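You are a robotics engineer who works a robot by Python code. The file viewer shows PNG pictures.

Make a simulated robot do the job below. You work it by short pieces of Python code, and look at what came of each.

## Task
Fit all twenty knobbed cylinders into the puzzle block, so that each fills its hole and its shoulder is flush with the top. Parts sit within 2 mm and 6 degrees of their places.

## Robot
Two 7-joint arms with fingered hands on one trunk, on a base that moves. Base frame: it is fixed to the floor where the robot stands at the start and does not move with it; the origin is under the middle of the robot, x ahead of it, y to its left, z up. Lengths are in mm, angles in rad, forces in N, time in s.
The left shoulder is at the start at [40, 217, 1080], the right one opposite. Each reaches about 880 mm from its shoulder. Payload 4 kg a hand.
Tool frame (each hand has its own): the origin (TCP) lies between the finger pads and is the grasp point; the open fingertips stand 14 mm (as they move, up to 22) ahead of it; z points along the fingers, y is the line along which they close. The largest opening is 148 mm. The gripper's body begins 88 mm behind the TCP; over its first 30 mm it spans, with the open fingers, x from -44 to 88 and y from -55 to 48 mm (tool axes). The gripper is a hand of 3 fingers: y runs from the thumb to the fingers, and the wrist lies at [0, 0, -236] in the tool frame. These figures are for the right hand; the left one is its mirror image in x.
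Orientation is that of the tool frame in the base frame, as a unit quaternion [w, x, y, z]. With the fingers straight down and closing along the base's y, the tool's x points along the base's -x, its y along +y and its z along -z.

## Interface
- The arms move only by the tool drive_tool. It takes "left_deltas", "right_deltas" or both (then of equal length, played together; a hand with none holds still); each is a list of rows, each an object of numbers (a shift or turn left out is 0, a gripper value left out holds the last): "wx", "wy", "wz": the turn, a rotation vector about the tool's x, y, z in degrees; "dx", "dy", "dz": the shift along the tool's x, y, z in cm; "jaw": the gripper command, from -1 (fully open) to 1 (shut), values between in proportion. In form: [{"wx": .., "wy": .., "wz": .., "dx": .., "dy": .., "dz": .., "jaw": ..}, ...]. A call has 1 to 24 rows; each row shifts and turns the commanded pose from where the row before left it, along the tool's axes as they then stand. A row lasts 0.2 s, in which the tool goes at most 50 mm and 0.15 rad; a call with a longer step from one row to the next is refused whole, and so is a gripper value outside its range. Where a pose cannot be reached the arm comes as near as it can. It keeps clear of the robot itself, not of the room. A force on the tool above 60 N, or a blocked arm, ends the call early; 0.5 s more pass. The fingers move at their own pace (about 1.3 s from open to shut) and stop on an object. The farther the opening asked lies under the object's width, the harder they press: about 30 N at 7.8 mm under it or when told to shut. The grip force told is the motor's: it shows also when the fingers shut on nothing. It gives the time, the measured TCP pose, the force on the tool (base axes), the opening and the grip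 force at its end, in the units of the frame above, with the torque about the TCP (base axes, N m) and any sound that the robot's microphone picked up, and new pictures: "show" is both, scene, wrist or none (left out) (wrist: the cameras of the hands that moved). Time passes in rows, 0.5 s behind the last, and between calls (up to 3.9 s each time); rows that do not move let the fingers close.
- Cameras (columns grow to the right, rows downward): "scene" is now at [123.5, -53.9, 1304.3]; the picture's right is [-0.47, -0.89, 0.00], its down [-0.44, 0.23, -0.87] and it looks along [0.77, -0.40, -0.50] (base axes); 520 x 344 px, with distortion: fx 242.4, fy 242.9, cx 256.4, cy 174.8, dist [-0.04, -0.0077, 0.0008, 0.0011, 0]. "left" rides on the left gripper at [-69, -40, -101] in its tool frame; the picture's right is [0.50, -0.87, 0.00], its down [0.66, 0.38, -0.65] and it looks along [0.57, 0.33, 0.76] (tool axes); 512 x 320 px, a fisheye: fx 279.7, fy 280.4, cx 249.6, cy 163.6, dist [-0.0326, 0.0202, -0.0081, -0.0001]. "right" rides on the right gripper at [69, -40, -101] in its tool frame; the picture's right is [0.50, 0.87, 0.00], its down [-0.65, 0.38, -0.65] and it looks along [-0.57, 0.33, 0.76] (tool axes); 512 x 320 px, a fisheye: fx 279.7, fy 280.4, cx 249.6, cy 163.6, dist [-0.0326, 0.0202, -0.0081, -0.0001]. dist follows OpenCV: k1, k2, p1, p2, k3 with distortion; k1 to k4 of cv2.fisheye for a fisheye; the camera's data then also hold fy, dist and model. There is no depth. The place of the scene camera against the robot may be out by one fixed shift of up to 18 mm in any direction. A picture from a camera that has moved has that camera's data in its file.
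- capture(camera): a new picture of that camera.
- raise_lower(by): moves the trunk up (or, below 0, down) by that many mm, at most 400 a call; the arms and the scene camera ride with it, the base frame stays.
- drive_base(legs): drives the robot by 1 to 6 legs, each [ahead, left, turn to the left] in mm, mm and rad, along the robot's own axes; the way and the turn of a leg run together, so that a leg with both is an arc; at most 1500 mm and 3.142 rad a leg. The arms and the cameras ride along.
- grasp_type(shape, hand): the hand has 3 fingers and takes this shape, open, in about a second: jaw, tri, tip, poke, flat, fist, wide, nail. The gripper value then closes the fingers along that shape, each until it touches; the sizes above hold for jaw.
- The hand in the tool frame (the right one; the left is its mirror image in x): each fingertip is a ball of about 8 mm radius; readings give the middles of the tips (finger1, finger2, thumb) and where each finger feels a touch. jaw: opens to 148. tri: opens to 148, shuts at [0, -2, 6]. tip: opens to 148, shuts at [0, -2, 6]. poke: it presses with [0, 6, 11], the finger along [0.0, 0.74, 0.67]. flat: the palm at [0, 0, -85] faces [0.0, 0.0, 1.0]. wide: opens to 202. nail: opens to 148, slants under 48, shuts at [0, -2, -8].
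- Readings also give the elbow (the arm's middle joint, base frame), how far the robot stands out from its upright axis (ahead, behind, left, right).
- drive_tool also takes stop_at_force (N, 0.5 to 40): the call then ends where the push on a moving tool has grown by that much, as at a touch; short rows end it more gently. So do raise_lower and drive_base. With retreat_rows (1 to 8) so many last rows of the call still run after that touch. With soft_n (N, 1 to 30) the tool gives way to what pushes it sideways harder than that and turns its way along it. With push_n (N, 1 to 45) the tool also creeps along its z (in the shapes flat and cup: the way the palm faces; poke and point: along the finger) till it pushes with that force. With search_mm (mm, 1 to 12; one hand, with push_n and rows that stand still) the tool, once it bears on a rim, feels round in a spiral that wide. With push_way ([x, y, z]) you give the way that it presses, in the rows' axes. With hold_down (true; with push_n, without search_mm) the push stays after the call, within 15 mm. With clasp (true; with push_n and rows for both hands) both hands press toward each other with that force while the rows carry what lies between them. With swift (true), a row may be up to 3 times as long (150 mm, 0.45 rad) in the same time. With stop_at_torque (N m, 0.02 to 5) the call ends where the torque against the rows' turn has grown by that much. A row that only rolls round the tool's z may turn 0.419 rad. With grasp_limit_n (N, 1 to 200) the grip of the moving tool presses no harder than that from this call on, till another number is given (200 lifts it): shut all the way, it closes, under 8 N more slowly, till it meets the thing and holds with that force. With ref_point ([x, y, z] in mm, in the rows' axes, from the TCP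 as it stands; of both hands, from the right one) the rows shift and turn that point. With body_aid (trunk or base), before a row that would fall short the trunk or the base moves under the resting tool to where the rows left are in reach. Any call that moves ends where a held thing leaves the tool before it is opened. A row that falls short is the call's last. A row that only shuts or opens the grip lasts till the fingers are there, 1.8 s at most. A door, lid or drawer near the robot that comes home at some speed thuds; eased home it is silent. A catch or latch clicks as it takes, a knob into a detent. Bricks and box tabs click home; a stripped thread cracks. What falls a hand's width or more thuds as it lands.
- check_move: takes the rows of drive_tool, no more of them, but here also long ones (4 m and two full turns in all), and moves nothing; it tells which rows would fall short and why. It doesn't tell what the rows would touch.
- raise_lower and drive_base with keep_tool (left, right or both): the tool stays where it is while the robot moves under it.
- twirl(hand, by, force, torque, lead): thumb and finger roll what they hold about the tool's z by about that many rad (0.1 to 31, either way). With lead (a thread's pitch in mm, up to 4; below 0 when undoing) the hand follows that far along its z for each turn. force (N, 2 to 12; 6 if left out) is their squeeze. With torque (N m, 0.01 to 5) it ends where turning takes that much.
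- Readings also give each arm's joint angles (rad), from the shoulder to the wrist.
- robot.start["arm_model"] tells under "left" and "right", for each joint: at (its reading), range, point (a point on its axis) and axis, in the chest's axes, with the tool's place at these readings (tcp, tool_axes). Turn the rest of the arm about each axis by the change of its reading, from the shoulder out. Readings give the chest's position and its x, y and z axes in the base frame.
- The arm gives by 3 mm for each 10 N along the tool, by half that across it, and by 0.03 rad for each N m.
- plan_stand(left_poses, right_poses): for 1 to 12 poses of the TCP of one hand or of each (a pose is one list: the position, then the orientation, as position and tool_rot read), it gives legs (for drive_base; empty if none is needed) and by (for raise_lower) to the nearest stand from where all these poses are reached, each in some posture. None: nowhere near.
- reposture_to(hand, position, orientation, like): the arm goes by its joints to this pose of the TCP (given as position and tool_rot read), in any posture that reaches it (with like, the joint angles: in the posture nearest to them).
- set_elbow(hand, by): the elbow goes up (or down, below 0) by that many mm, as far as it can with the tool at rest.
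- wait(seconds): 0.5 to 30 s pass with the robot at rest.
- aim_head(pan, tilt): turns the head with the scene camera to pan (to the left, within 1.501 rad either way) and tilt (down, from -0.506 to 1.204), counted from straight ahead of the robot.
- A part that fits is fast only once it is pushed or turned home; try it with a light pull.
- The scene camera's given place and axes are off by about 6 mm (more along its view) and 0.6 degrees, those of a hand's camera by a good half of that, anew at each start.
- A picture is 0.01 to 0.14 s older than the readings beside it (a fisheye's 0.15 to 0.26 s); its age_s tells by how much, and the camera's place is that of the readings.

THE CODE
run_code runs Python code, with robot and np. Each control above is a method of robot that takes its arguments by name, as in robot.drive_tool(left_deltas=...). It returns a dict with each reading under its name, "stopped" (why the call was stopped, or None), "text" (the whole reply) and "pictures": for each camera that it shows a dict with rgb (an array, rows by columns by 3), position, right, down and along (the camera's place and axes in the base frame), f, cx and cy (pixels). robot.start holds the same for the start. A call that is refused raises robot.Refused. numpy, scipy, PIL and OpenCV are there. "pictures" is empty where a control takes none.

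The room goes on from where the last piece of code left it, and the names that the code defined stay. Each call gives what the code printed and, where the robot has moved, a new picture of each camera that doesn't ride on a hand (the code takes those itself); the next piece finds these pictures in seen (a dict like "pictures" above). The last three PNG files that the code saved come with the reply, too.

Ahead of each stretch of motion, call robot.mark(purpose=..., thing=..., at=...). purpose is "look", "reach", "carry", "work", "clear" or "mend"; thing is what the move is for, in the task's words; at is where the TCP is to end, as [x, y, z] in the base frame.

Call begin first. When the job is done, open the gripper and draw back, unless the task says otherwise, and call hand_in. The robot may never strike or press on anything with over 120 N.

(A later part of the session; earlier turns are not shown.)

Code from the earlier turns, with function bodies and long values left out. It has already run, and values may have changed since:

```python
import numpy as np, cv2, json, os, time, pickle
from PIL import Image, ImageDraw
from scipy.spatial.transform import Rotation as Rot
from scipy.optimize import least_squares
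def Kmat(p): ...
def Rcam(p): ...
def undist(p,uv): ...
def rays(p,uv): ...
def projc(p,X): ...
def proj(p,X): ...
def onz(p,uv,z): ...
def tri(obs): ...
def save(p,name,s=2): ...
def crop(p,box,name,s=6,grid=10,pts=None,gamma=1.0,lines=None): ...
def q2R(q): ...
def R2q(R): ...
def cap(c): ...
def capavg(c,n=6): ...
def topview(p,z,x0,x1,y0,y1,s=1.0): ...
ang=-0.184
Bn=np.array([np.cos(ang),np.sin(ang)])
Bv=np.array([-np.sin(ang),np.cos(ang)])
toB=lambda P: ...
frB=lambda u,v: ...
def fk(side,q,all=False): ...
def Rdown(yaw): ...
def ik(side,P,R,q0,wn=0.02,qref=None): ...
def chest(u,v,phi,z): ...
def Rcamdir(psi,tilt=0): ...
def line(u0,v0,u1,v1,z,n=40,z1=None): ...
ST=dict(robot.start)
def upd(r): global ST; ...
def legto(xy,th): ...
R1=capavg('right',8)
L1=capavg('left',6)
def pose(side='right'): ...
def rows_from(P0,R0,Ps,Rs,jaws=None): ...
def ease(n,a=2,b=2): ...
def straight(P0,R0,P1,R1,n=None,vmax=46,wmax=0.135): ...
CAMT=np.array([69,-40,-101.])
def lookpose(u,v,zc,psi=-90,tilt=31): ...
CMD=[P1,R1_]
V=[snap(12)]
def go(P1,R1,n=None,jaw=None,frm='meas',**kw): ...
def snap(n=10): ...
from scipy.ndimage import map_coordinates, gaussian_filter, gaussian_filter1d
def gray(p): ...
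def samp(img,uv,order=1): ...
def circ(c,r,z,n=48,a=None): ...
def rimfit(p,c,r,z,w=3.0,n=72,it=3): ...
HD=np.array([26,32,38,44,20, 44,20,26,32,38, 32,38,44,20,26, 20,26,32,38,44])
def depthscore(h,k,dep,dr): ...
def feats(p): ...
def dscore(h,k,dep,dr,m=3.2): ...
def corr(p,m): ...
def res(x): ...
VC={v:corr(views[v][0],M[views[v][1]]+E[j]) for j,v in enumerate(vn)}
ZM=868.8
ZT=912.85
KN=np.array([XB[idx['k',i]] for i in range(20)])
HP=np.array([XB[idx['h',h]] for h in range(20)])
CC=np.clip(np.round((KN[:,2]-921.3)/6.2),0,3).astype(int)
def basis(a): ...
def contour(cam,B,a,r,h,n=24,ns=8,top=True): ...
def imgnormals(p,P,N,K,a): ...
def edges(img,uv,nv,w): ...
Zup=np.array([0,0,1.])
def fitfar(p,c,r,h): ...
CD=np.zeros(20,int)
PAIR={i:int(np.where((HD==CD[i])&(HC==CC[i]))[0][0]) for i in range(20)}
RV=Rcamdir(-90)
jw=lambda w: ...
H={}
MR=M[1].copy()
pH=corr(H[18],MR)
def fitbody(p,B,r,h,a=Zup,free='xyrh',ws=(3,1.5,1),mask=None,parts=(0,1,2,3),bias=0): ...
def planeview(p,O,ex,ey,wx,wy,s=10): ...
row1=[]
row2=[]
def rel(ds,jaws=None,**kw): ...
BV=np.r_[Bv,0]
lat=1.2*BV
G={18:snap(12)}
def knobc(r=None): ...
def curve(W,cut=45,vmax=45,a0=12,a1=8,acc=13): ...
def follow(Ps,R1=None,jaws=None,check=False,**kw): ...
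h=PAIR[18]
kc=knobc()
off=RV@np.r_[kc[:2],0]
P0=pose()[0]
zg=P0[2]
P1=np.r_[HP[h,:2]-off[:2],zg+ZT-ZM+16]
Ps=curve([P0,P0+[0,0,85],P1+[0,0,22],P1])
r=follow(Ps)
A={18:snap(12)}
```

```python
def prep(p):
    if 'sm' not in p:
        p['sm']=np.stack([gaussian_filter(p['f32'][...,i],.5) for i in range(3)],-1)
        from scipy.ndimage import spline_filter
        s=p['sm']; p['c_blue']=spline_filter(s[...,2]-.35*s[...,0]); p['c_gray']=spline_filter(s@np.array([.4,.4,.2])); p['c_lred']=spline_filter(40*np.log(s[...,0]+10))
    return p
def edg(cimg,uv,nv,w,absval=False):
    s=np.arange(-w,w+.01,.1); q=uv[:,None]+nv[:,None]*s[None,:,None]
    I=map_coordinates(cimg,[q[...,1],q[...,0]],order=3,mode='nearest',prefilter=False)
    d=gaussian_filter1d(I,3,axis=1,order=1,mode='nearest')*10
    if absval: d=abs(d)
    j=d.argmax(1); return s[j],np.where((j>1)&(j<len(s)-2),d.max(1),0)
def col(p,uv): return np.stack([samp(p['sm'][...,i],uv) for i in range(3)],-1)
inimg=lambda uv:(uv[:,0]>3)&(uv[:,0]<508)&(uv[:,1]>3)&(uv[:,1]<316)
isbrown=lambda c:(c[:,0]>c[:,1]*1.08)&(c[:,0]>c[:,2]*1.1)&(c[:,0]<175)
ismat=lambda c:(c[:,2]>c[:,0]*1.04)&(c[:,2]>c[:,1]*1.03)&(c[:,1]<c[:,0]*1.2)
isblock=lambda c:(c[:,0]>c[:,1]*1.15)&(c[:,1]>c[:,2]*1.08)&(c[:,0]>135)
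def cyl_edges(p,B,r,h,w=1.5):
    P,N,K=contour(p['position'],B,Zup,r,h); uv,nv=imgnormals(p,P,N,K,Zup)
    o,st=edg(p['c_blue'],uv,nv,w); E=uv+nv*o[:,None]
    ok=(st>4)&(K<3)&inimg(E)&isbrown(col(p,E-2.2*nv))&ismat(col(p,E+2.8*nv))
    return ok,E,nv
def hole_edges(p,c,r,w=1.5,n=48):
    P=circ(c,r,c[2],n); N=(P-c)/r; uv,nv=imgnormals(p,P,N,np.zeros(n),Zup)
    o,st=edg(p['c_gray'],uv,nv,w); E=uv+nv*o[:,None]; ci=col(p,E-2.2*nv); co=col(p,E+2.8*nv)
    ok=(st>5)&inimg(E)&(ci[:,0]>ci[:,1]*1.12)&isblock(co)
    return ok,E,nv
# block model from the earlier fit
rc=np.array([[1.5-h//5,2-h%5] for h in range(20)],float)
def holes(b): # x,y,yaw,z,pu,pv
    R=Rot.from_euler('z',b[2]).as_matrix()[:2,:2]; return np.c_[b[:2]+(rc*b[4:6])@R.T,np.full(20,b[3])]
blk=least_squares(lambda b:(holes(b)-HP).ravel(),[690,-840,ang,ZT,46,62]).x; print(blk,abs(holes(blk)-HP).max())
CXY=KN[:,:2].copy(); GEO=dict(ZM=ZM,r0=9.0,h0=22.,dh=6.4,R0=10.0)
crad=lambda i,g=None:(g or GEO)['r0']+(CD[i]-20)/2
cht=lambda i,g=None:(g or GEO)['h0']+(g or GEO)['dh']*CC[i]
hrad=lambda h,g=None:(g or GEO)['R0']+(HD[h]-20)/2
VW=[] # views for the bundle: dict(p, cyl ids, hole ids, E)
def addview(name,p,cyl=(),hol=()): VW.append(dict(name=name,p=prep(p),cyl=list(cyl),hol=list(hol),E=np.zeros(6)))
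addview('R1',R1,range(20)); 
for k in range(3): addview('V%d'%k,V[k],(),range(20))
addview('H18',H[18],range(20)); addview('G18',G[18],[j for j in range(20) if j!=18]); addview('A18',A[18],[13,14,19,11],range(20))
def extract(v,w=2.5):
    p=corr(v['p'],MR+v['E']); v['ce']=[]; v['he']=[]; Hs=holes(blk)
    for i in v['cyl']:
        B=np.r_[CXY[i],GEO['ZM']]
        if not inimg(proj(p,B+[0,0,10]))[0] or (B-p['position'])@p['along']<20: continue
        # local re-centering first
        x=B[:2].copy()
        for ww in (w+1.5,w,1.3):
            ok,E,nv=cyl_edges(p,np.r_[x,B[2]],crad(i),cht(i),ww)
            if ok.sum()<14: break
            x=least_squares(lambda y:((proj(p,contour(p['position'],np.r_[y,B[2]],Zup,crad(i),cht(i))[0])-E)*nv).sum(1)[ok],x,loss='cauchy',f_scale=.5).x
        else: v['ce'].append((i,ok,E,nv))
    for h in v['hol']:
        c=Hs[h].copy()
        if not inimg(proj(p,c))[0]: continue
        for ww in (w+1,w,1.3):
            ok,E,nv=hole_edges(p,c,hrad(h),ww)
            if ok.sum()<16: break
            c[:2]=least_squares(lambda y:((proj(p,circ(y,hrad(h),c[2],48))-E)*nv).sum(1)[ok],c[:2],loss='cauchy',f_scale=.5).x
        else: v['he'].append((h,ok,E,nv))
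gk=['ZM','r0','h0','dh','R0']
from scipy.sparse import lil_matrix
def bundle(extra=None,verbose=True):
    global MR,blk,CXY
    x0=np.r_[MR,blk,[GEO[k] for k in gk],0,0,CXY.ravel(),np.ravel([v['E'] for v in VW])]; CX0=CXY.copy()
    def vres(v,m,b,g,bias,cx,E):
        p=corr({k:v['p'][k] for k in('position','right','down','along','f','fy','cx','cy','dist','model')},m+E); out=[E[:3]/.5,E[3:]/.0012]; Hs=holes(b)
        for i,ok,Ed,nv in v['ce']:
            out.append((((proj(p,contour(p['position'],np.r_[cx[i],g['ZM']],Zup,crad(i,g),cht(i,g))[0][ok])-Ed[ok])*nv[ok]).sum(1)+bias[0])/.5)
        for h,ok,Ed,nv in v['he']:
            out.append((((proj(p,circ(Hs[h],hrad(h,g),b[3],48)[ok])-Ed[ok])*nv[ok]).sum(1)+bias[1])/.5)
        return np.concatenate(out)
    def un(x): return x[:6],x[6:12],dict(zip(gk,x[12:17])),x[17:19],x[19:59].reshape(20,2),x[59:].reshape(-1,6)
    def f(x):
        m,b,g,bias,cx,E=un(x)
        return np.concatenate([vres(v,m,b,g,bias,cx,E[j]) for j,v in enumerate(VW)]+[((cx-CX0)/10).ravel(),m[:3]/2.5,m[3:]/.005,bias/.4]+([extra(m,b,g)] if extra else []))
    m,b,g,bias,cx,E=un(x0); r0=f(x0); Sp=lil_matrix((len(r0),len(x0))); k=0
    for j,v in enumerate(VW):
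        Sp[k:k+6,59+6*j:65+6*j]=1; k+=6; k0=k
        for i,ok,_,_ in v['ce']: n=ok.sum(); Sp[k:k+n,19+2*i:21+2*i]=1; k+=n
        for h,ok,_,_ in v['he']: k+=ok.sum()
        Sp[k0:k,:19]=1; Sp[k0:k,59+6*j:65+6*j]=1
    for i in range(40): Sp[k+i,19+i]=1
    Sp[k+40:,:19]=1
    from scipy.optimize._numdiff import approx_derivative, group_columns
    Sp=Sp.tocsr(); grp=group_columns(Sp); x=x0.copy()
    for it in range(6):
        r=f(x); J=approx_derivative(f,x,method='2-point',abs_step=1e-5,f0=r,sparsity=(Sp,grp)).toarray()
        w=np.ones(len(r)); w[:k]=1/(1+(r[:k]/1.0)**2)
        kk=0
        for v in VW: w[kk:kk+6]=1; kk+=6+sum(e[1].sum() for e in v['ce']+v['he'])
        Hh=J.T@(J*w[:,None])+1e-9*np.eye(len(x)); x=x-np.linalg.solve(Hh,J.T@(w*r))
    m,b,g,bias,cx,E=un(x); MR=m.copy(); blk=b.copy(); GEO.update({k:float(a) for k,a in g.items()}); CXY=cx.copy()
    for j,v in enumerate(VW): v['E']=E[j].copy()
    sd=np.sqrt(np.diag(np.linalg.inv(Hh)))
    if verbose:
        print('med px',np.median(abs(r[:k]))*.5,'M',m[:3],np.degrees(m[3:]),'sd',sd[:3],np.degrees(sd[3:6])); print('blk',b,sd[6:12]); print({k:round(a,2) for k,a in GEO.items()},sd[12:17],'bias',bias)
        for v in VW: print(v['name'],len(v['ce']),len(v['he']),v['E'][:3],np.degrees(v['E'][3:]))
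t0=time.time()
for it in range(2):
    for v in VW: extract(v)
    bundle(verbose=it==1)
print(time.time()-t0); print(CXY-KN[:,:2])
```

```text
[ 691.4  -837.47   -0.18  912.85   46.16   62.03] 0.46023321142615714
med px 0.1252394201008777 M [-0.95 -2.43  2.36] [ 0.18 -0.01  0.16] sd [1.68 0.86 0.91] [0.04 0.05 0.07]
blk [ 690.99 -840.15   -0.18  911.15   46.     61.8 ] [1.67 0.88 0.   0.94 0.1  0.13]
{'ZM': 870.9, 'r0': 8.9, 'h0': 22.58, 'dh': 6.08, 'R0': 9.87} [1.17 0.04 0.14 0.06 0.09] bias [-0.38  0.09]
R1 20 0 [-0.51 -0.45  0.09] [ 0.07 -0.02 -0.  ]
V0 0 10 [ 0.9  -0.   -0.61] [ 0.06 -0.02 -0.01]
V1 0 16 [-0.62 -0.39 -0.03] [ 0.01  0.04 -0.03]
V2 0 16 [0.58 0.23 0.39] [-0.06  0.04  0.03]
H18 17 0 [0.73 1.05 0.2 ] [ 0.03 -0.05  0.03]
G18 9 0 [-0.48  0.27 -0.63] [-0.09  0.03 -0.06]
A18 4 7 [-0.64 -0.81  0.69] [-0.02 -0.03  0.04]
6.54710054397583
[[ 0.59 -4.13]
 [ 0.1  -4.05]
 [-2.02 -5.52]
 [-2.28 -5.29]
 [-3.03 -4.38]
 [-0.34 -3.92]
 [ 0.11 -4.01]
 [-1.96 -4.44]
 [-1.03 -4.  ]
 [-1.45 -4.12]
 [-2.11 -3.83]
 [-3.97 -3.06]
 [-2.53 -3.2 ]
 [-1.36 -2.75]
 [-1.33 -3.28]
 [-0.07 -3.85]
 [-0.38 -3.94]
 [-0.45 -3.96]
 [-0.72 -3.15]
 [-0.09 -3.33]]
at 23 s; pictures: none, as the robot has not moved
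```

```python
def vcam(v): return corr(v['p'],MR+v['E'])
# knob top: radius and height over the shoulder, from the standing cylinders
def knob_edges(p,C,a,rk,w=1.5,n=24):
    e1,e2,a=basis(a); t=np.linspace(0,2*np.pi,n,endpoint=False); N=np.outer(np.cos(t),e1)+np.outer(np.sin(t),e2)
    uv,nv=imgnormals(p,C+rk*N,N,np.zeros(n),a); o,st=edg(-p['c_lred'],uv,nv,w); return st>1.5,uv+nv*o[:,None],nv,N
for vi,i in [(4,18),(5,18),(4,14),(4,13),(4,17),(5,14),(5,13)]:
    p=vcam(VW[vi]); x=np.r_[CXY[i],GEO['ZM']+cht(i)+34.5,5.2]
    for w in(3,2,1.2):
        ok,E,nv,N=knob_edges(p,x[:3],Zup,x[3],w)
        x[2:]=least_squares(lambda y:((proj(p,np.r_[x[:2],y[0]]+y[1]*N)-E)*nv).sum(1)[ok],x[2:],loss='cauchy',f_scale=.4).x
    print(VW[vi]['name'],i,ok.sum(),x[2]-GEO['ZM']-cht(i),x[3])
```

```text
H18 18 19 33.0124861407431 4.697802827021407
G18 18 24 33.68962223531954 4.9812107325887345
H18 14 23 33.737878494562175 5.082039683485899
H18 13 24 33.180629850814015 4.872705061282663
H18 17 19 33.25050887467235 4.8255340835326255
G18 14 22 33.341187675127536 4.846833185894699
G18 13 24 33.28084471632708 4.801602393914433
at 23 s; pictures: none, as the robot has not moved
```

```python
KH=33.4; KR=4.9
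isteal=lambda c:(c[:,1]>c[:,0]*1.02)
def held_edges(p,B,a,r,h,w):
    P,N,K=contour(p['position'],B,a,r,h,n=28,ns=12); uv,nv=imgnormals(p,P,N,K,a)
    s=np.arange(-w,w+.01,.1); q=uv[:,None]+nv[:,None]*s[None,:,None]
    if 'lc' not in p:
        from scipy.ndimage import spline_filter
        p['lc']=[spline_filter(40*np.log(p['sm'][...,k]+10)) for k in range(3)]
    d=np.stack([gaussian_filter1d(map_coordinates(c,[q[...,1],q[...,0]],order=3,mode='nearest',prefilter=False),3,axis=1,order=1,mode='nearest')*10 for c in p['lc']])
    d=np.sqrt((d**2).mean(0)); j=d.argmax(1); st=np.where((j>1)&(j<len(s)-2),d.max(1),0); E=uv+nv*s[j][:,None]
    ok=(st>1.0)&(K!=2)&~isteal(col(p,E-2.5*nv))&~isteal(col(p,E+2.5*nv))
    return ok,E,nv,K,np.sqrt(np.clip(st/4,0,1))
def fitheld(v,i,B0,zsig=1.0,show=None,ws=(5,3,2,1.3,1.3),tilt0=(0,0)):
    p=vcam(v); r=crad(i); h=cht(i); x=np.r_[B0,tilt0]; ax=lambda y:np.r_[y[3:5],1]/np.linalg.norm(np.r_[y[3:5],1])
    for w in ws:
        a=ax(x); ok,E,nv,K,wt=held_edges(p,x[:3],a,r,h,w); ok2,E2,nv2,N2=knob_edges(p,x[:3]+a*(h+KH),a,KR,w)
        def f(y):
            a=ax(y)
            return np.r_[((((proj(p,contour(p['position'],y[:3],a,r,h,n=28,ns=12)[0])-E)*nv).sum(1)-.2*(K<2))*wt)[ok]/.4,((proj(p,y[:3]+a*(h+KH)+KR*N2)-E2)*nv2).sum(1)[ok2]/.5,(y[2]-B0[2])/zsig*2]
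        s=least_squares(f,x,loss='cauchy',f_scale=max(1,w/2),x_scale=[1,1,1,.02,.02]); x=s.x
    v['p']['lc']=p['lc']; a=ax(x)
    if show:
        P,N,K=contour(p['position'],x[:3],a,r,h,n=28,ns=12); u=proj(p,P)
        v['lines']=[u[K==0],u[K==3],u[K==1][:12],u[K==1][12:],proj(p,x[:3]+a*(h+KH)+KR*np.r_[N2,N2[:1]])]; v['pts']=np.r_[E[ok],E2[ok2]]
    return x[:3],a,np.median(abs(s.fun))*.4,(int((ok&(K==0)).sum()),int((ok&(K==1)).sum()),int((ok&(K==3)).sum()),int(ok2.sum()))
def toolof(v):
    st=v['p']['st']; return np.array(st['right_position']),q2R(st['right_tool_rot'])
def intool(v,X):
    """point in the tool frame, as the camera of this view sees it"""
    pc=vcam(v); Xc=(np.asarray(X)-pc['position'])@Rcam(pc).T
    p0=corr({k:v['p'][k] for k in('position','right','down','along')},MR); Xw=p0['position']+Xc@Rcam(p0)
    P,R=toolof(v); return (Xw-P)@R
vG=VW[5]; vA=VW[6]
B,a,e,n=fitheld(vG,18,np.r_[CXY[18],GEO['ZM']],show=True); BG=intool(vG,B); print('G',B,np.degrees(a[:2]),e,n,'tool',BG,'knob',intool(vG,B+a*(cht(18)+27)))
P,R=toolof(vA); B0=P+R@BG; B0=B0+(B0-(P+R@intool(vA,B0)))
for zs in(.3,1,10):
    B,a,e,n=fitheld(vA,18,B0,zsig=zs,show=True); print('A',B,np.degrees(a[:2]),e,n,'tool',intool(vA,B),'knob',intool(vA,B+a*(cht(18)+27)),'hole-B',holes(blk)[12]-B)
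crop(vA['p'],(190,25,310,175),'a.png',8,lines=vA['lines']+[proj(vcam(vA),circ(holes(blk)[12],hrad(12),blk[3],60))],pts=vA['pts'])
```

```text
G [ 763.31 -456.01  870.95] [ 0.52 -0.03] 0.2399337442272872 (0, 6, 23, 24) tool [ 2.24  0.45 72.42] knob [ 1.71 -0.18  4.61]
A [ 668.78 -829.51  928.89] [-0.01 -0.33] 0.27802065464767156 (27, 24, 28, 24) tool [ 0.73  1.44 72.49] knob [0.95 1.04 4.68] hole-B [ -0.44  -6.6  -17.74]
A [ 668.81 -829.44  928.58] [ 0.   -0.21] 0.24576708257014632 (27, 24, 28, 24) tool [ 0.67  1.47 72.8 ] knob [0.77 1.15 4.99] hole-B [ -0.46  -6.67 -17.43]
A [ 668.82 -829.36  928.24] [ 0.01 -0.04] 0.2162473404799803 (27, 24, 28, 24) tool [ 0.6   1.51 73.14] knob [0.54 1.31 5.33] hole-B [ -0.48  -6.75 -17.09]
at 23 s; pictures: a.png
```

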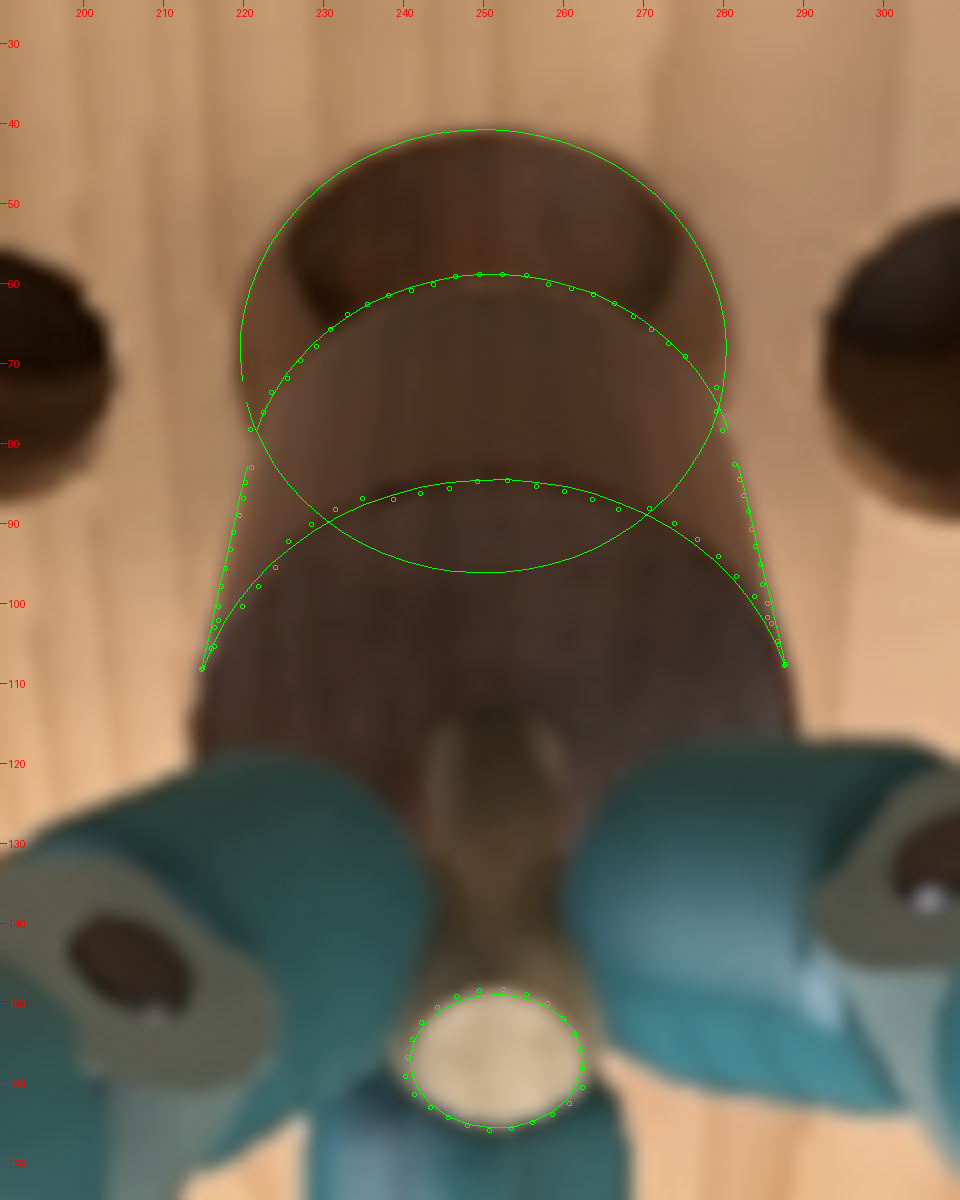

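```python
d=np.array([-0.47,-6.7,-12.3])
r=rel([d*[.7,.7,.5],d*[.3,.3,.5]])
def viewblock(name,n=10,cyl=()):
    p=snap(n); addview(name,p,cyl,[h for h in range(20) if h not in FILLED]); v=VW[-1]; extract(v,3); fitview(v); extract(v,2); fitview(v); return v
FILLED=[]
def fitview(v,sp=1.0,sr=.0012):
    Hs=holes(blk); base={k:v['p'][k] for k in('position','right','down','along','f','fy','cx','cy','dist','model')}
    def f(E):
        p=corr(base,MR+E); out=[]
        for i,ok,Ed,nv in v['ce']: out.append((((proj(p,contour(p['position'],np.r_[CXY[i],GEO['ZM']],Zup,crad(i),cht(i))[0][ok])-Ed[ok])*nv[ok]).sum(1)-.38)/.5)
        for h,ok,Ed,nv in v['he']: out.append((((proj(p,circ(Hs[h],hrad(h),blk[3],48)[ok])-Ed[ok])*nv[ok]).sum(1)+.09)/.5)
        return np.concatenate(out) if out else np.zeros(0)
    E=v['E'].copy(); pr=np.r_[[1/sp]*3,[1/sr]*3]
    for it in range(8):
        r=f(E); J=np.array([(f(E+1e-5*np.eye(6)[k])-r)/1e-5 for k in range(6)]).T.reshape(len(r),6); w=1/(1+r*r/(4 if it<3 else 1))
        E=E-np.linalg.solve(J.T@(J*w[:,None])+np.diag(pr**2),J.T@(w*r)+pr**2*E)
    v['E']=E; v['med']=np.median(abs(r))*.5 if len(r) else 0
v=viewblock('B18'); print(v['E'][:3],np.degrees(v['E'][3:]),v['med'],[e[0] for e in v['he']])
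def fromtool(v,Xt):
    P,R=toolof(v); B0=P+R@Xt
    for k in range(2): B0=B0+R@(Xt-intool(v,B0))
    return B0
for zs in(.3,10):
    B,a,e,n=fitheld(v,18,fromtool(v,np.array([.7,1.45,72.7])),zsig=zs,show=True,ws=(2,1.5,1.3)); print(B,np.degrees(a[:2]),e,n,'tool',intool(v,B),'hole-B',holes(blk)[12]-B)
crop(v['p'],(190,25,310,175),'a.png',8,lines=v['lines']+[proj(vcam(v),circ(holes(blk)[12],hrad(12),blk[3],60))])
```

```text
t 23.4 stop None P [ 669.9 -835.   990.4] moved [  0.4  -5.4 -12. ] asked [ -0.47  -6.7  -12.3 ] F [0.6, 1.0, -0.5] w 8.9 g 8.6
[ 1.23  1.8  -1.7 ] [-0.14  0.02  0.07] 0.19329750053041583 [0, 1, 2, 3, 5, 7, 12, 15, 17]
[ 668.41 -834.6   918.93] [-0.52  0.03] 0.23947858188459614 (25, 24, 27, 24) tool [ 0.71 -0.06 74.12] hole-B [-0.06 -1.51 -7.78]
[ 668.45 -834.57  918.77] [-0.54  0.1 ] 0.21813818689168066 (25, 24, 27, 24) tool [ 0.67 -0.07 74.29] hole-B [-0.1  -1.54 -7.62]
at 23 s; pictures: scene, a.png
```

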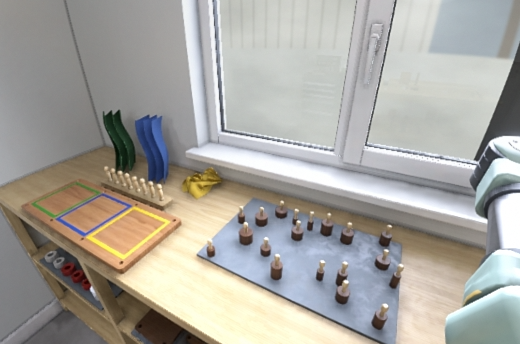

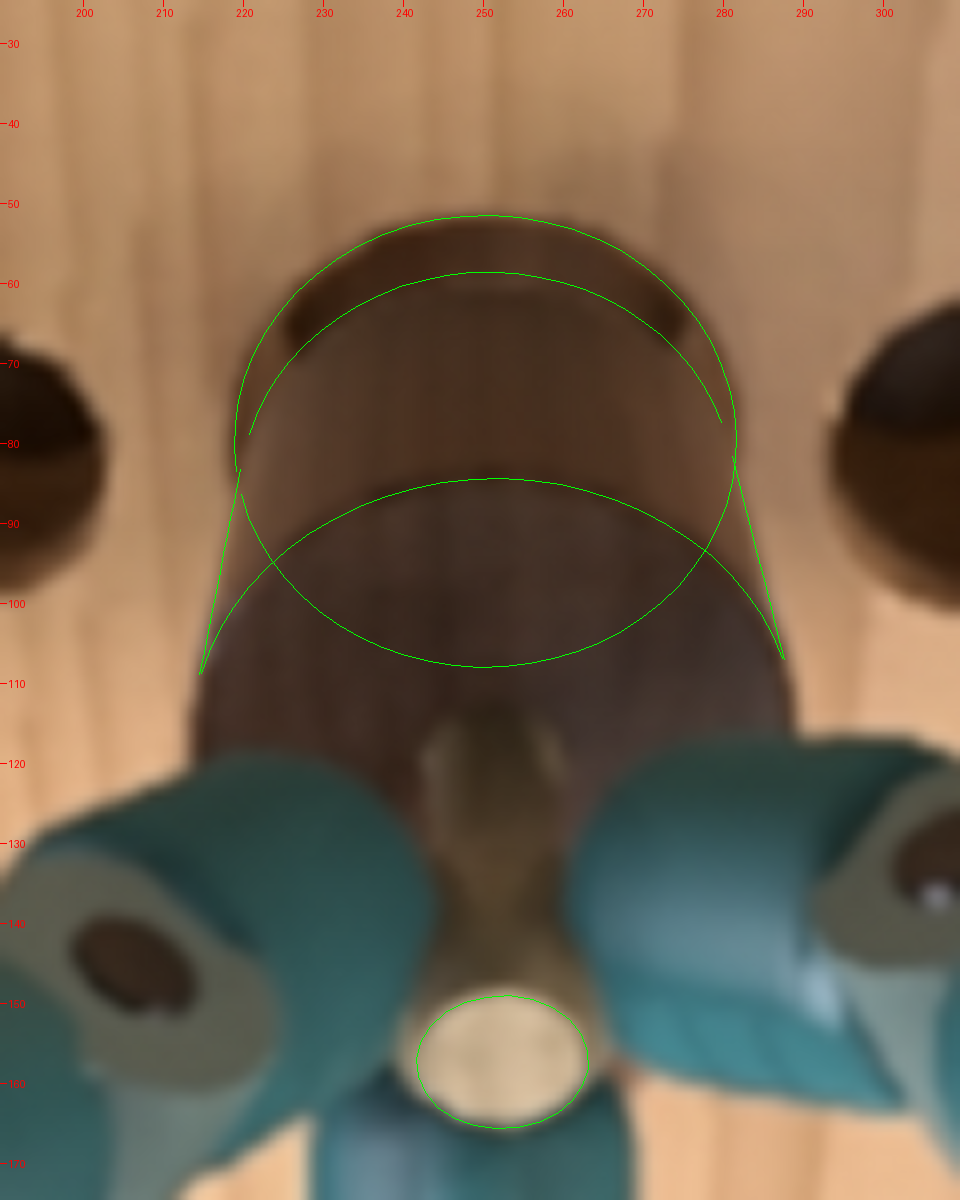

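```python
print('old',v['p']['position'],v['p']['sd'],v['p']['age_s'])
for k in range(3):
    rr=robot.capture(camera='right'); print(rr['text'],rr['taken'],rr['pictures']['right']['position'],rr['pictures']['right']['age_s'])
v2=viewblock('B18b'); print(v2['p']['position'],v2['p']['sd'],v2['E'][:3],np.degrees(v2['E'][3:]),v2['med'])
B,a,e,n=fitheld(v2,18,fromtool(v2,np.array([.7,1.45,72.7])),zsig=1,show=True,ws=(2,1.5,1.3)); print(B,np.degrees(a[:2]),e,n,'tool',intool(v2,B),'hole-B',holes(blk)[12]-B)
P,R=pose(); print(P+R@CAMT)
for w in VW[1:]:
    P,R=toolof(w); print(w['name'],w['p']['position']-(P+R@CAMT),w['p']['sd'],w['p']['age_s'])
```

```text
old [ 654.2 -914.2 1092. ] 5.335626125335693 0.193
taken  [ 654.2 -914.2 1092. ] 0.193
taken  [ 654.2 -914.2 1092. ] 0.193
taken  [ 654.2 -914.2 1092. ] 0.193
[ 654.2 -914.2 1092. ] 6.172278881072998 [ 1.22  1.81 -1.7 ] [-0.14  0.02  0.07] 0.19682008463556536
[ 668.42 -834.56  918.83] [-0.51  0.07] 0.23038196374883452 (24, 24, 27, 24) tool [ 0.68 -0.04 74.23] hole-B [-0.07 -1.55 -7.68]
[ 655.17 -913.5  1091.31]
V0 [-1.48 -2.29  0.56] 5.2020182609558105 0.168
V1 [-2.98 -0.39  1.56] 5.400206089019775 0.176
V2 [-1.66 -1.82  0.69] 7.65249490737915 0.182
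H18 [-0.19 -0.28 -0.24] 8.93677806854248 0.164
G18 [-1.19  0.72  0.56] 4.406195163726807 0.173
A18 [-1.59 -0.28  1.86] 5.195885181427002 0.19
B18 [-0.97 -0.7   0.69] 5.335626125335693 0.193
B18b [-0.97 -0.7   0.69] 6.172278881072998 0.193
at 23 s; pictures: none, as the robot has not moved
```

```python
r=upd(robot.wait(seconds=0.5)); print(r['t'],r['right_position'],r['right_tool_rot'],r['right_ft_force'])
v2=viewblock('B18c'); print(v2['p']['position'],v2['p']['sd'],v2['p']['age_s'],v2['E'][:3],np.degrees(v2['E'][3:]),v2['med'])
B,a,e,n=fitheld(v2,18,fromtool(v2,np.array([.7,1.45,72.7])),zsig=1,show=True,ws=(2,1.5,1.3)); print(B,np.degrees(a[:2]),e,n,'tool',intool(v2,B),'hole-B',holes(blk)[12]-B)
```

```text
23.9 [669.8, -834.9, 990.4] [0.001, -0.418, 0.909, -0.001] [0.0, -0.2, 0.6]
[ 654. -914. 1092.] 4.844542980194092 0.172 [ 0.84 -0.45 -0.62] [-0.15  0.02  0.05] 0.19442592495763728
[ 668.55 -835.72  916.73] [-0.58  0.05] 0.2198074380681898 (26, 24, 27, 24) tool [ 0.76 -0.07 74.05] hole-B [-0.2  -0.39 -5.58]
at 24 s; pictures: scene
```

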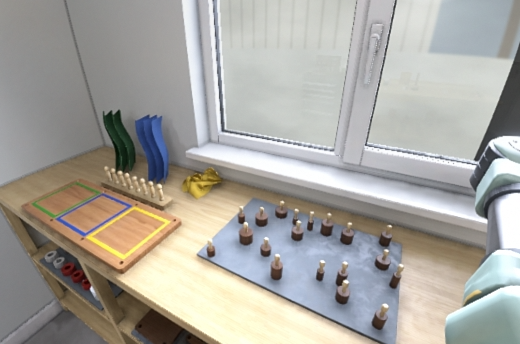

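```python
VW[:]=[w for w in VW if w['name'] not in('B18','B18b')]
z0=pose()[0][2]
r=rel([[-.2,-.4,-4]]+[[0,0,-5]]*8+[[0,0,-3],[0,0,-2]],stop_at_force=4)
print(r['text'])
p=snap(8); crop(p,(130,30,370,230),'a.png',5)
```

```text
t 26.8 stop None P [ 670.1 -835.5  942.1] moved [  0.3  -0.6 -48.3] asked [ -0.2  -0.4 -49. ] F [0.5, 0.3, -0.3] w 9.5 g 9.8
t: 26.8
left_position: [311.8, 161.8, 1121.0]
left_tool_rot: [-0.001, -0.381, 0.925, 0.001]
left_ft_force: [-0.4, 0.3, -0.1]
left_torque: [0.0, 0.04, 0.01]
left_width: 148.1
left_gripper_force: 0.1
left_shape: jaw
left_fingertips: [[-70.5, 40.9, 6.8], [70.9, 41.2, 5.6], [-0.9, -81.9, 6.8]]
left_joint angles: [2.19, 0.963, -1.801, 1.995, -1.847, 2.084, -1.262]
left_elbow: [37.3, 196.6, 1314.2]
right_position: [670.1, -835.5, 942.1]
right_tool_rot: [0.001, -0.418, 0.909, 0.0]
right_ft_force: [0.5, 0.3, -0.3]
right_torque: [0.0, 0.03, -0.02]
right_width: 9.5
right_gripper_force: 9.8
right_shape: jaw
right_fingertips: [[11.9, 8.1, 4.8], [-7.0, 4.6, 5.2], [0.2, -10.8, 5.5]]
right_touch: [[8.1, 5.4, 5.3], [-2.2, 3.1, 4.8], [1.8, -5.6, 4.7]]
right_joint angles: [1.785, 1.038, 1.529, 1.723, 0.97, 1.7, -1.784]
right_elbow: [742.9, -569.9, 1220.2]
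right joints allow a turn about the tool's z of: [5.411, -1.92]
trunk travel left (down, up): [-355.0, 151.0]
robot x, y, heading: [225.5, -319.0, 0.781]
stands out: [499.0, 276.0, 570.0, 745.0]
chest position: [226.6, -320.6, 1184.8]
chest axes: [[0.7097, 0.7044, -0.0027], [-0.7044, 0.7098, 0.0011], [0.0027, 0.0011, 1.0]]
head pan, tilt: [-0.483, 0.515]
at 27 s; pictures: scene, a.png
```

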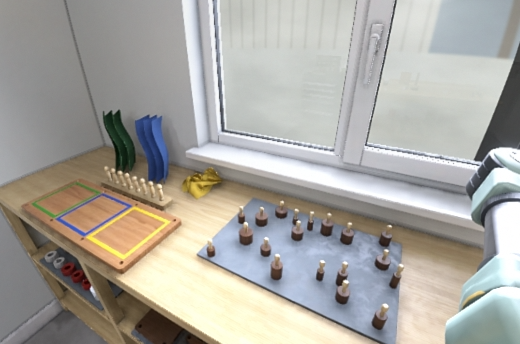

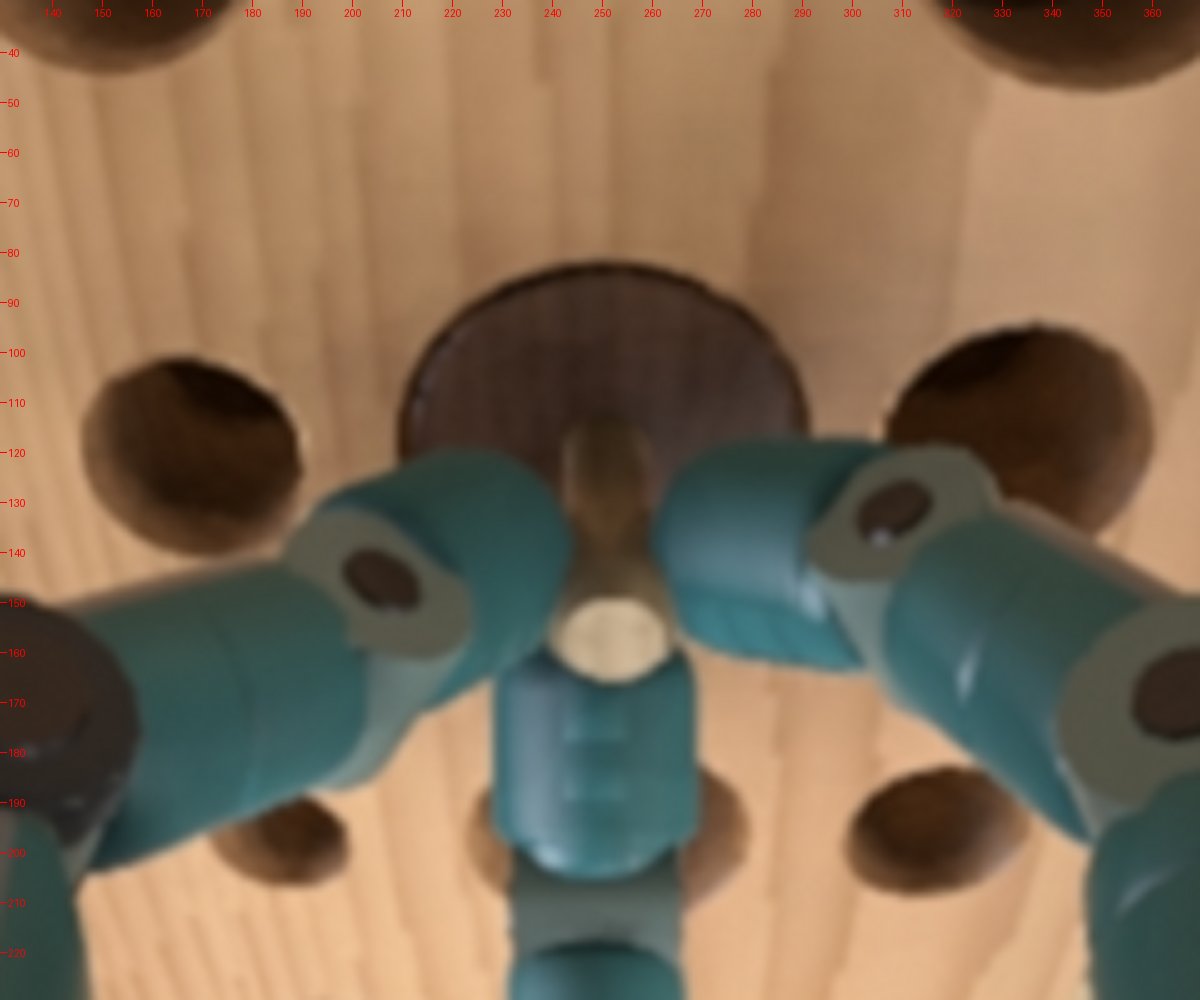

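```python
# tool frame as given by the camera's own data
Ms=[Rcam(w['p'])@toolof(w)[1] for w in VW if 'st' in w['p']]; U,_,Vt=np.linalg.svd(np.mean(Ms,0)); RCT=U@Vt; print(RCT.round(4))
print([ ((w['p']['position']-toolof(w)[0])@toolof(w)[1]).round(1).tolist() for w in VW if 'st' in w['p']])
def toolof(v):
    """tool pose that goes with this view's fitted camera"""
    p=corr({k:v['p'][k] for k in('position','right','down','along')},v['E']); R=Rcam(p).T@RCT; return p['position']-R@CAMT,R
def intool(v,X): P,R=toolof(v); return (np.asarray(X)-P)@R
def fromtool(v,Xt): P,R=toolof(v); return P+R@Xt
FILLED=[12]
v3=viewblock('I18'); print(v3['p']['position'],v3['E'][:3],np.degrees(v3['E'][3:]),v3['med'],[e[0] for e in v3['he']])
B,a,e,n=fitheld(v2,18,fromtool(v2,np.array([.7,1.45,72.7])),zsig=3,show=True,ws=(2,1.5,1.3)); Bt=intool(v2,B); print(Bt, toolof(v2)[0])
print('bottom now',fromtool(v3,Bt),'hole',holes(blk)[12],toolof(v3)[0])
print('at grasp',toolof(VW[5])[0],intool(VW[5],np.r_[CXY[18],GEO['ZM']]))
pc=vcam(v3); c=holes(blk)[12]
crop(v3['p'],(195,70,305,175),'a.png',10,lines=[proj(pc,circ(c,hrad(12),c[2],60)),proj(pc,circ(c,crad(18),c[2],60)),proj(pc,circ(c,KR,c[2]+KH,60))],gamma=.7)
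```

```text
[[ 0.5   0.87  0.  ]
 [-0.66  0.38 -0.65]
 [-0.57  0.33  0.76]]
[[71.6, -40.3, -100.2], [71.8, -38.3, -101.9], [71.5, -40.0, -100.5], [69.3, -40.0, -100.8], [69.2, -38.6, -101.6], [70.2, -39.0, -102.9], [70.2, -39.8, -101.6]]
[ 653.7 -914.6 1042.6] [ 0.55  0.53 -0.57] [-0.1   0.05 -0.05] 0.2715356091610128 [0, 2, 3, 5, 6, 7, 8, 11, 13, 15, 16, 17, 18]
[-0.24 -0.29 74.36] [ 667.75 -836.04  991.3 ]
bottom now [ 668.15 -835.65  868.2 ] hole [ 668.35 -836.11  911.15] [ 667.68 -835.81  942.56]
at grasp [ 763.87 -454.21  943.73] [ 1.38 -1.21 72.83]
at 27 s; pictures: a.png
```

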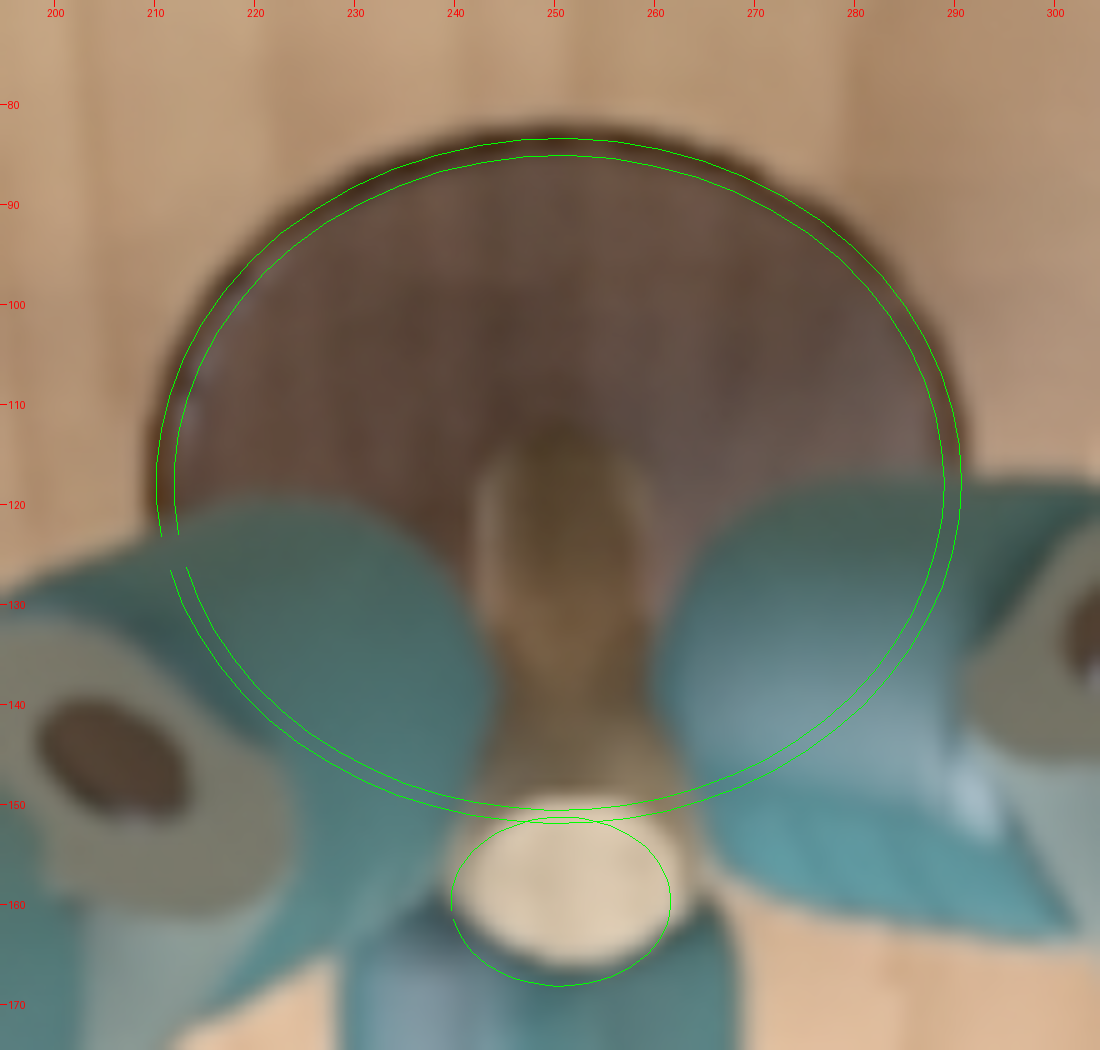

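```python
robot.mark(purpose='work',thing='knobbed cylinder (widest, tallest)',at=[670.,-835.5,940.])
r=rel([[0,0,-1]]*4+[[0,0,0]]*2,stop_at_force=3); print(r['right_fingertips'],r.get('right_touch'))
v4=viewblock('J18'); print(v4['E'][:3],np.degrees(v4['E'][3:]),v4['med'],toolof(v4)[0])
pc=vcam(v4); c=holes(blk)[12]
crop(v4['p'],(195,70,305,175),'a.png',10,lines=[proj(pc,circ(c,hrad(12),c[2],60)),proj(pc,circ(c,crad(18),c[2],60)),proj(pc,circ(c,KR,c[2]+KH,60))],gamma=.7)
```

```text
t 28.1 stop stopped in row 4 (right hand): the force on the tool changed by as much as was asked; the commanded pose now lies on the row's line, as far along as the tool got P [ 671.4 -835.3  941.2] moved [ 1.3  0.2 -0.9] asked [ 0  0 -4] F [0.6, 0.3, 1.2] w 9.6 g 9.7
[[11.0, 7.9, 5.6], [-7.0, 4.6, 5.2], [0.2, -10.8, 5.5]] [[8.3, 5.0, 5.1], [-2.0, 3.2, 5.3], [1.9, -6.5, 5.0]]
[ 1.24  1.06 -0.48] [-0.14  0.16  0.03] 0.27645592223003934 [ 668.27 -835.82  941.5 ]
at 28 s; pictures: scene, a.png
```

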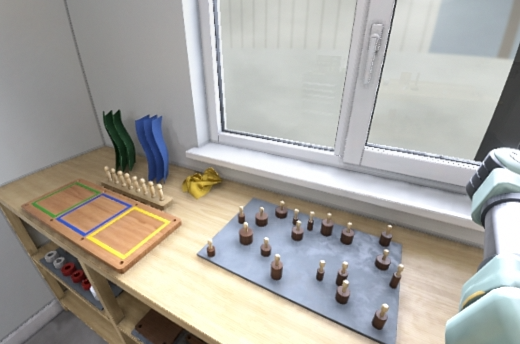

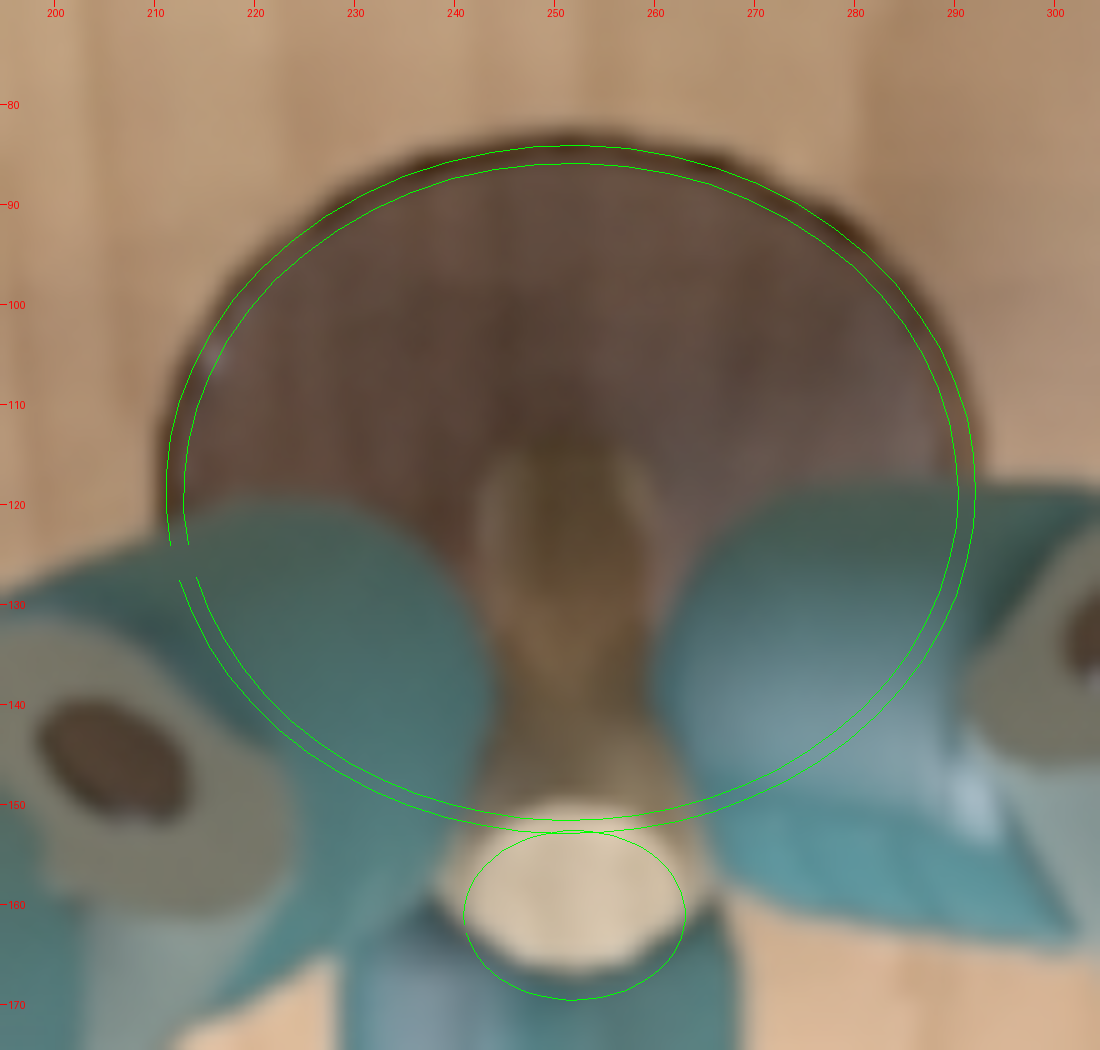

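```python
def fingerpt(v,uv,azi,side):
    P,R=toolof(v); pc=vcam(v); o=(pc['position']-P)@R; d=rays(pc,uv)[0]@R
    f=np.array([np.cos(azi),np.sin(azi),0]); n=np.array([-f[1],f[0],0]); n=n*np.sign(o@n)
    t=(side-o@n)/(d@n); X=o+t*d; return round(X@f,1),round(X[2],1)
vH=VW[4]
for nm,v,pts in [('closed',vA,[(308.5,131.5),(367.5,168)]),('w43',vH,[(341.3,117),(400.5,160)])]:
    print(nm,[fingerpt(v,q,np.radians(30),10.5) for q in pts])
print('thumb',[fingerpt(vH,q,np.radians(-90),10.5) for q in [(167,129.5),(92,160)]],[fingerpt(vA,q,np.radians(-90),10.5) for q in [(206,145),(133,167)]])
CB=toB(CXY)
for i in range(20):
    s=''
    for j in range(20):
        d=CB[j]-CB[i]; L=np.linalg.norm(d)
        if j!=i and j!=18 and L<75: s+=f' | {j}: {L:.0f} mm az {np.degrees(np.arctan2(d[1],d[0])):.0f} dh {cht(j)-cht(i):.0f} r {crad(j):.0f}'
    print(i,CB[i].round(),s)
```

```text
closed [(np.float64(29.5), np.float64(-14.3)), (np.float64(43.3), np.float64(-42.2))]
w43 [(np.float64(42.8), np.float64(-14.3)), (np.float64(53.1), np.float64(-44.5))]
thumb [(np.float64(40.0), np.float64(-20.2)), (np.float64(56.6), np.float64(-46.3))] [(np.float64(25.1), np.float64(-19.5)), (np.float64(45.1), np.float64(-42.5))]
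0 [764. 129.] 
1 [928. 127.]  | 3: 67 mm az -67 dh 0 r 21
2 [858.  68.] 
3 [954.  65.]  | 1: 67 mm az 113 dh 0 r 12
4 [1023.   22.]  | 8: 61 mm az -109 dh 0 r 9
5 [841.  -5.] 
6 [784. -64.] 
7 [944. -64.]  | 8: 66 mm az 25 dh -6 r 9 | 9: 59 mm az -24 dh 6 r 9
8 [1004.  -35.]  | 4: 61 mm az 71 dh 0 r 21 | 7: 66 mm az -155 dh 6 r 18 | 9: 53 mm az -96 dh 12 r 9
9 [998. -88.]  | 7: 59 mm az 156 dh -6 r 18 | 8: 53 mm az 84 dh -12 r 9 | 10: 52 mm az -81 dh 6 r 18
10 [1006. -139.]  | 9: 52 mm az 99 dh -6 r 9 | 11: 63 mm az -98 dh -6 r 18
11 [ 998. -202.]  | 10: 63 mm az 82 dh 6 r 18
12 [1039. -308.] 
13 [ 946. -307.]  | 14: 65 mm az -151 dh 18 r 9
14 [ 889. -338.]  | 13: 65 mm az 29 dh -18 r 18
15 [ 828. -166.]  | 16: 52 mm az -79 dh 12 r 12 | 17: 71 mm az -118 dh 0 r 15
16 [ 837. -217.]  | 15: 52 mm az 101 dh -12 r 9 | 17: 44 mm az -165 dh -12 r 15
17 [ 795. -229.]  | 15: 71 mm az 62 dh 0 r 9 | 16: 44 mm az 15 dh 12 r 12
18 [ 835. -309.]  | 14: 62 mm az -28 dh 0 r 9 | 19: 67 mm az -178 dh -6 r 12
19 [ 767. -311.]
at 28 s; pictures: none, as the robot has not moved
```

```python
for a_,b_ in [((32.5,151),(184,153.5)),((34.5,155.5),(185.5,157.5))]:
    X,e=tri([(VC['S0'],a_),(VC['S1'],b_)]); print('sill',X,toB(X),e)
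LEFT=[i for i in range(20) if i!=18]; KOFF=np.array([-2.2,-.3]); ZTR=988.
WOPEN=27
def shoulder(): return np.array(ST['chest position'])+np.array(ST['chest axes']).T@np.array([36,-215,0])
def via(Pa,Pb,rmin=345):
    s=shoulder()[:2]; d=Pb[:2]-Pa[:2]; t=np.clip((s-Pa[:2])@d/(d@d),0,1); c=Pa[:2]+t*d; L=np.linalg.norm(c-s)
    if L<rmin-15 and min(t,1-t)*np.linalg.norm(d)>110: return [np.r_[s+(c-s)/L*rmin,Pa[2]+t*(Pb[2]-Pa[2])]]
    return []
def grasp_z(i): return GEO['ZM']+cht(i)+KH-1.5
def NAME(i): return 'knobbed cylinder %d mm wide, %d mm tall'%(CD[i]-2,22+6*CC[i])
def sync():
    # keep the book-kept commanded pose near the measured one (rows are relative)
    CMD[0]=pose()[0]
def release():
    P=pose()[0]; robot.mark(purpose='clear',thing=NAME(CUR),at=[float(a) for a in P+[0,0,45]])
    sync(); r=upd(robot.drive_tool(right_deltas=[dict(jaw=jw(WOPEN))])); print('open t',r['t'],r['stopped'],'w',r['right_width'],'F',r['right_ft_force'],r.get('right_touch'))
def reach(i,opening=True,hov=36):
    """open (if still gripping), rise and go over the next knob, all in one call"""
    global CUR
    sync(); P0=CMD[0].copy(); g=np.r_[CXY[i]-(RV@np.r_[KOFF,0])[:2],grasp_z(i)]
    # camera-based tool position -> reading
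    P1=g+[0,0,hov]; Pa=np.r_[P0[:2],ZTR]; Pb=np.r_[P1[:2],max(ZTR,P1[2])]
    W=[P0,Pa]+via(Pa,Pb)+([Pb,P1] if Pb[2]-P1[2]>6 else [P1])
    Ps=curve(W,cut=22,a0=12,a1=10); Ps=np.vstack(([P0[None]] if opening else [])+[Ps,Ps[-1:]])
    jaws=[jw(WOPEN)]*len(Ps)
    txt=follow(Ps,RV,jaws,check=True)
    if not txt.startswith('every'): print(txt); raise RuntimeError('reach')
    robot.mark(purpose='reach',thing=NAME(i),at=[float(a) for a in g]); CUR=i
    return follow(Ps,RV,jaws,grasp_limit_n=10)
def lookmat(i,show=True):
    p=snap(8); addview('H%d'%i,p,list(LEFT),()); v=VW[-1]; extract(v,3); fitview(v); extract(v,2); fitview(v); pc=vcam(v)
    x,e,E_=fitbody(pc,np.r_[CXY[i],GEO['ZM']],crad(i),cht(i),ws=(4,2,1.2,1.2))
    y,e2,_=fitbody(pc,np.r_[x[:2],GEO['ZM']],crad(i),cht(i),free='xy',ws=(1.5,1.2))
    k=np.r_[y[:2],GEO['ZM']+cht(i)+KH]
    for w in(3,2,1.2):
        ok,E,nv,N=knob_edges(pc,k,Zup,KR,w); k[:2]=least_squares(lambda q:((proj(pc,np.r_[q,k[2]]+KR*N)-E)*nv).sum(1)[ok],k[:2],loss='cauchy',f_scale=.4).x
    P,R=toolof(v); tgt=(y[:2]+k[:2])/2
    d=np.r_[tgt-(R@np.r_[KOFF,0])[:2],grasp_z(i)]-P
    print('cyl',i,'n',len(v['ce']),'E',v['E'][:3],'d %.1f (%d) h %.1f (%d) e %.2f'%(2*x[3],CD[i]-2,x[4],22+6*CC[i],e),'body-map',y[:2]-CXY[i],'knob-body',k[:2]-y[:2],'delta',d)
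    v['ok']=abs(x[3]-crad(i))<1 and abs(x[4]-cht(i))<2.5 and np.linalg.norm(k[:2]-y[:2])<1.5 and np.linalg.norm(d[:2])<7; v['delta']=d; v['tgt']=tgt
    if show: crop(p,(130,20,370,200),'hover.png',4,pts=np.r_[E_,E[ok]],grid=20)
    return v
CUR=18
r=reach(19); vh=lookmat(19); print(vh['ok'])
```

```text
sill [1157.7   302.67  975.35] [[1082.78  509.38]] [array([-0.59, -0.5 ]), array([0.27, 0.5 ])]
sill [1166.68  305.01  953.49] [[1091.18  513.32]] [array([-0.24, -0.19]), array([0.11, 0.2 ])]
t 33.1 rows 15 stop None err [-2.31 -0.57  0.26] [-0.06 -0.15 -0.07] F [-0.1, -0.3, 0.7] w 27.8 g 0.0 
cyl 19 n 12 E [0.17 0.4  0.42] d 23.3 (24) h 34.4 (34) e 0.10 body-map [0.08 0.23] knob-body [ 0.01 -0.46] delta [  3.23   1.41 -36.04]
True
at 33 s; pictures: scene, hover.png
```

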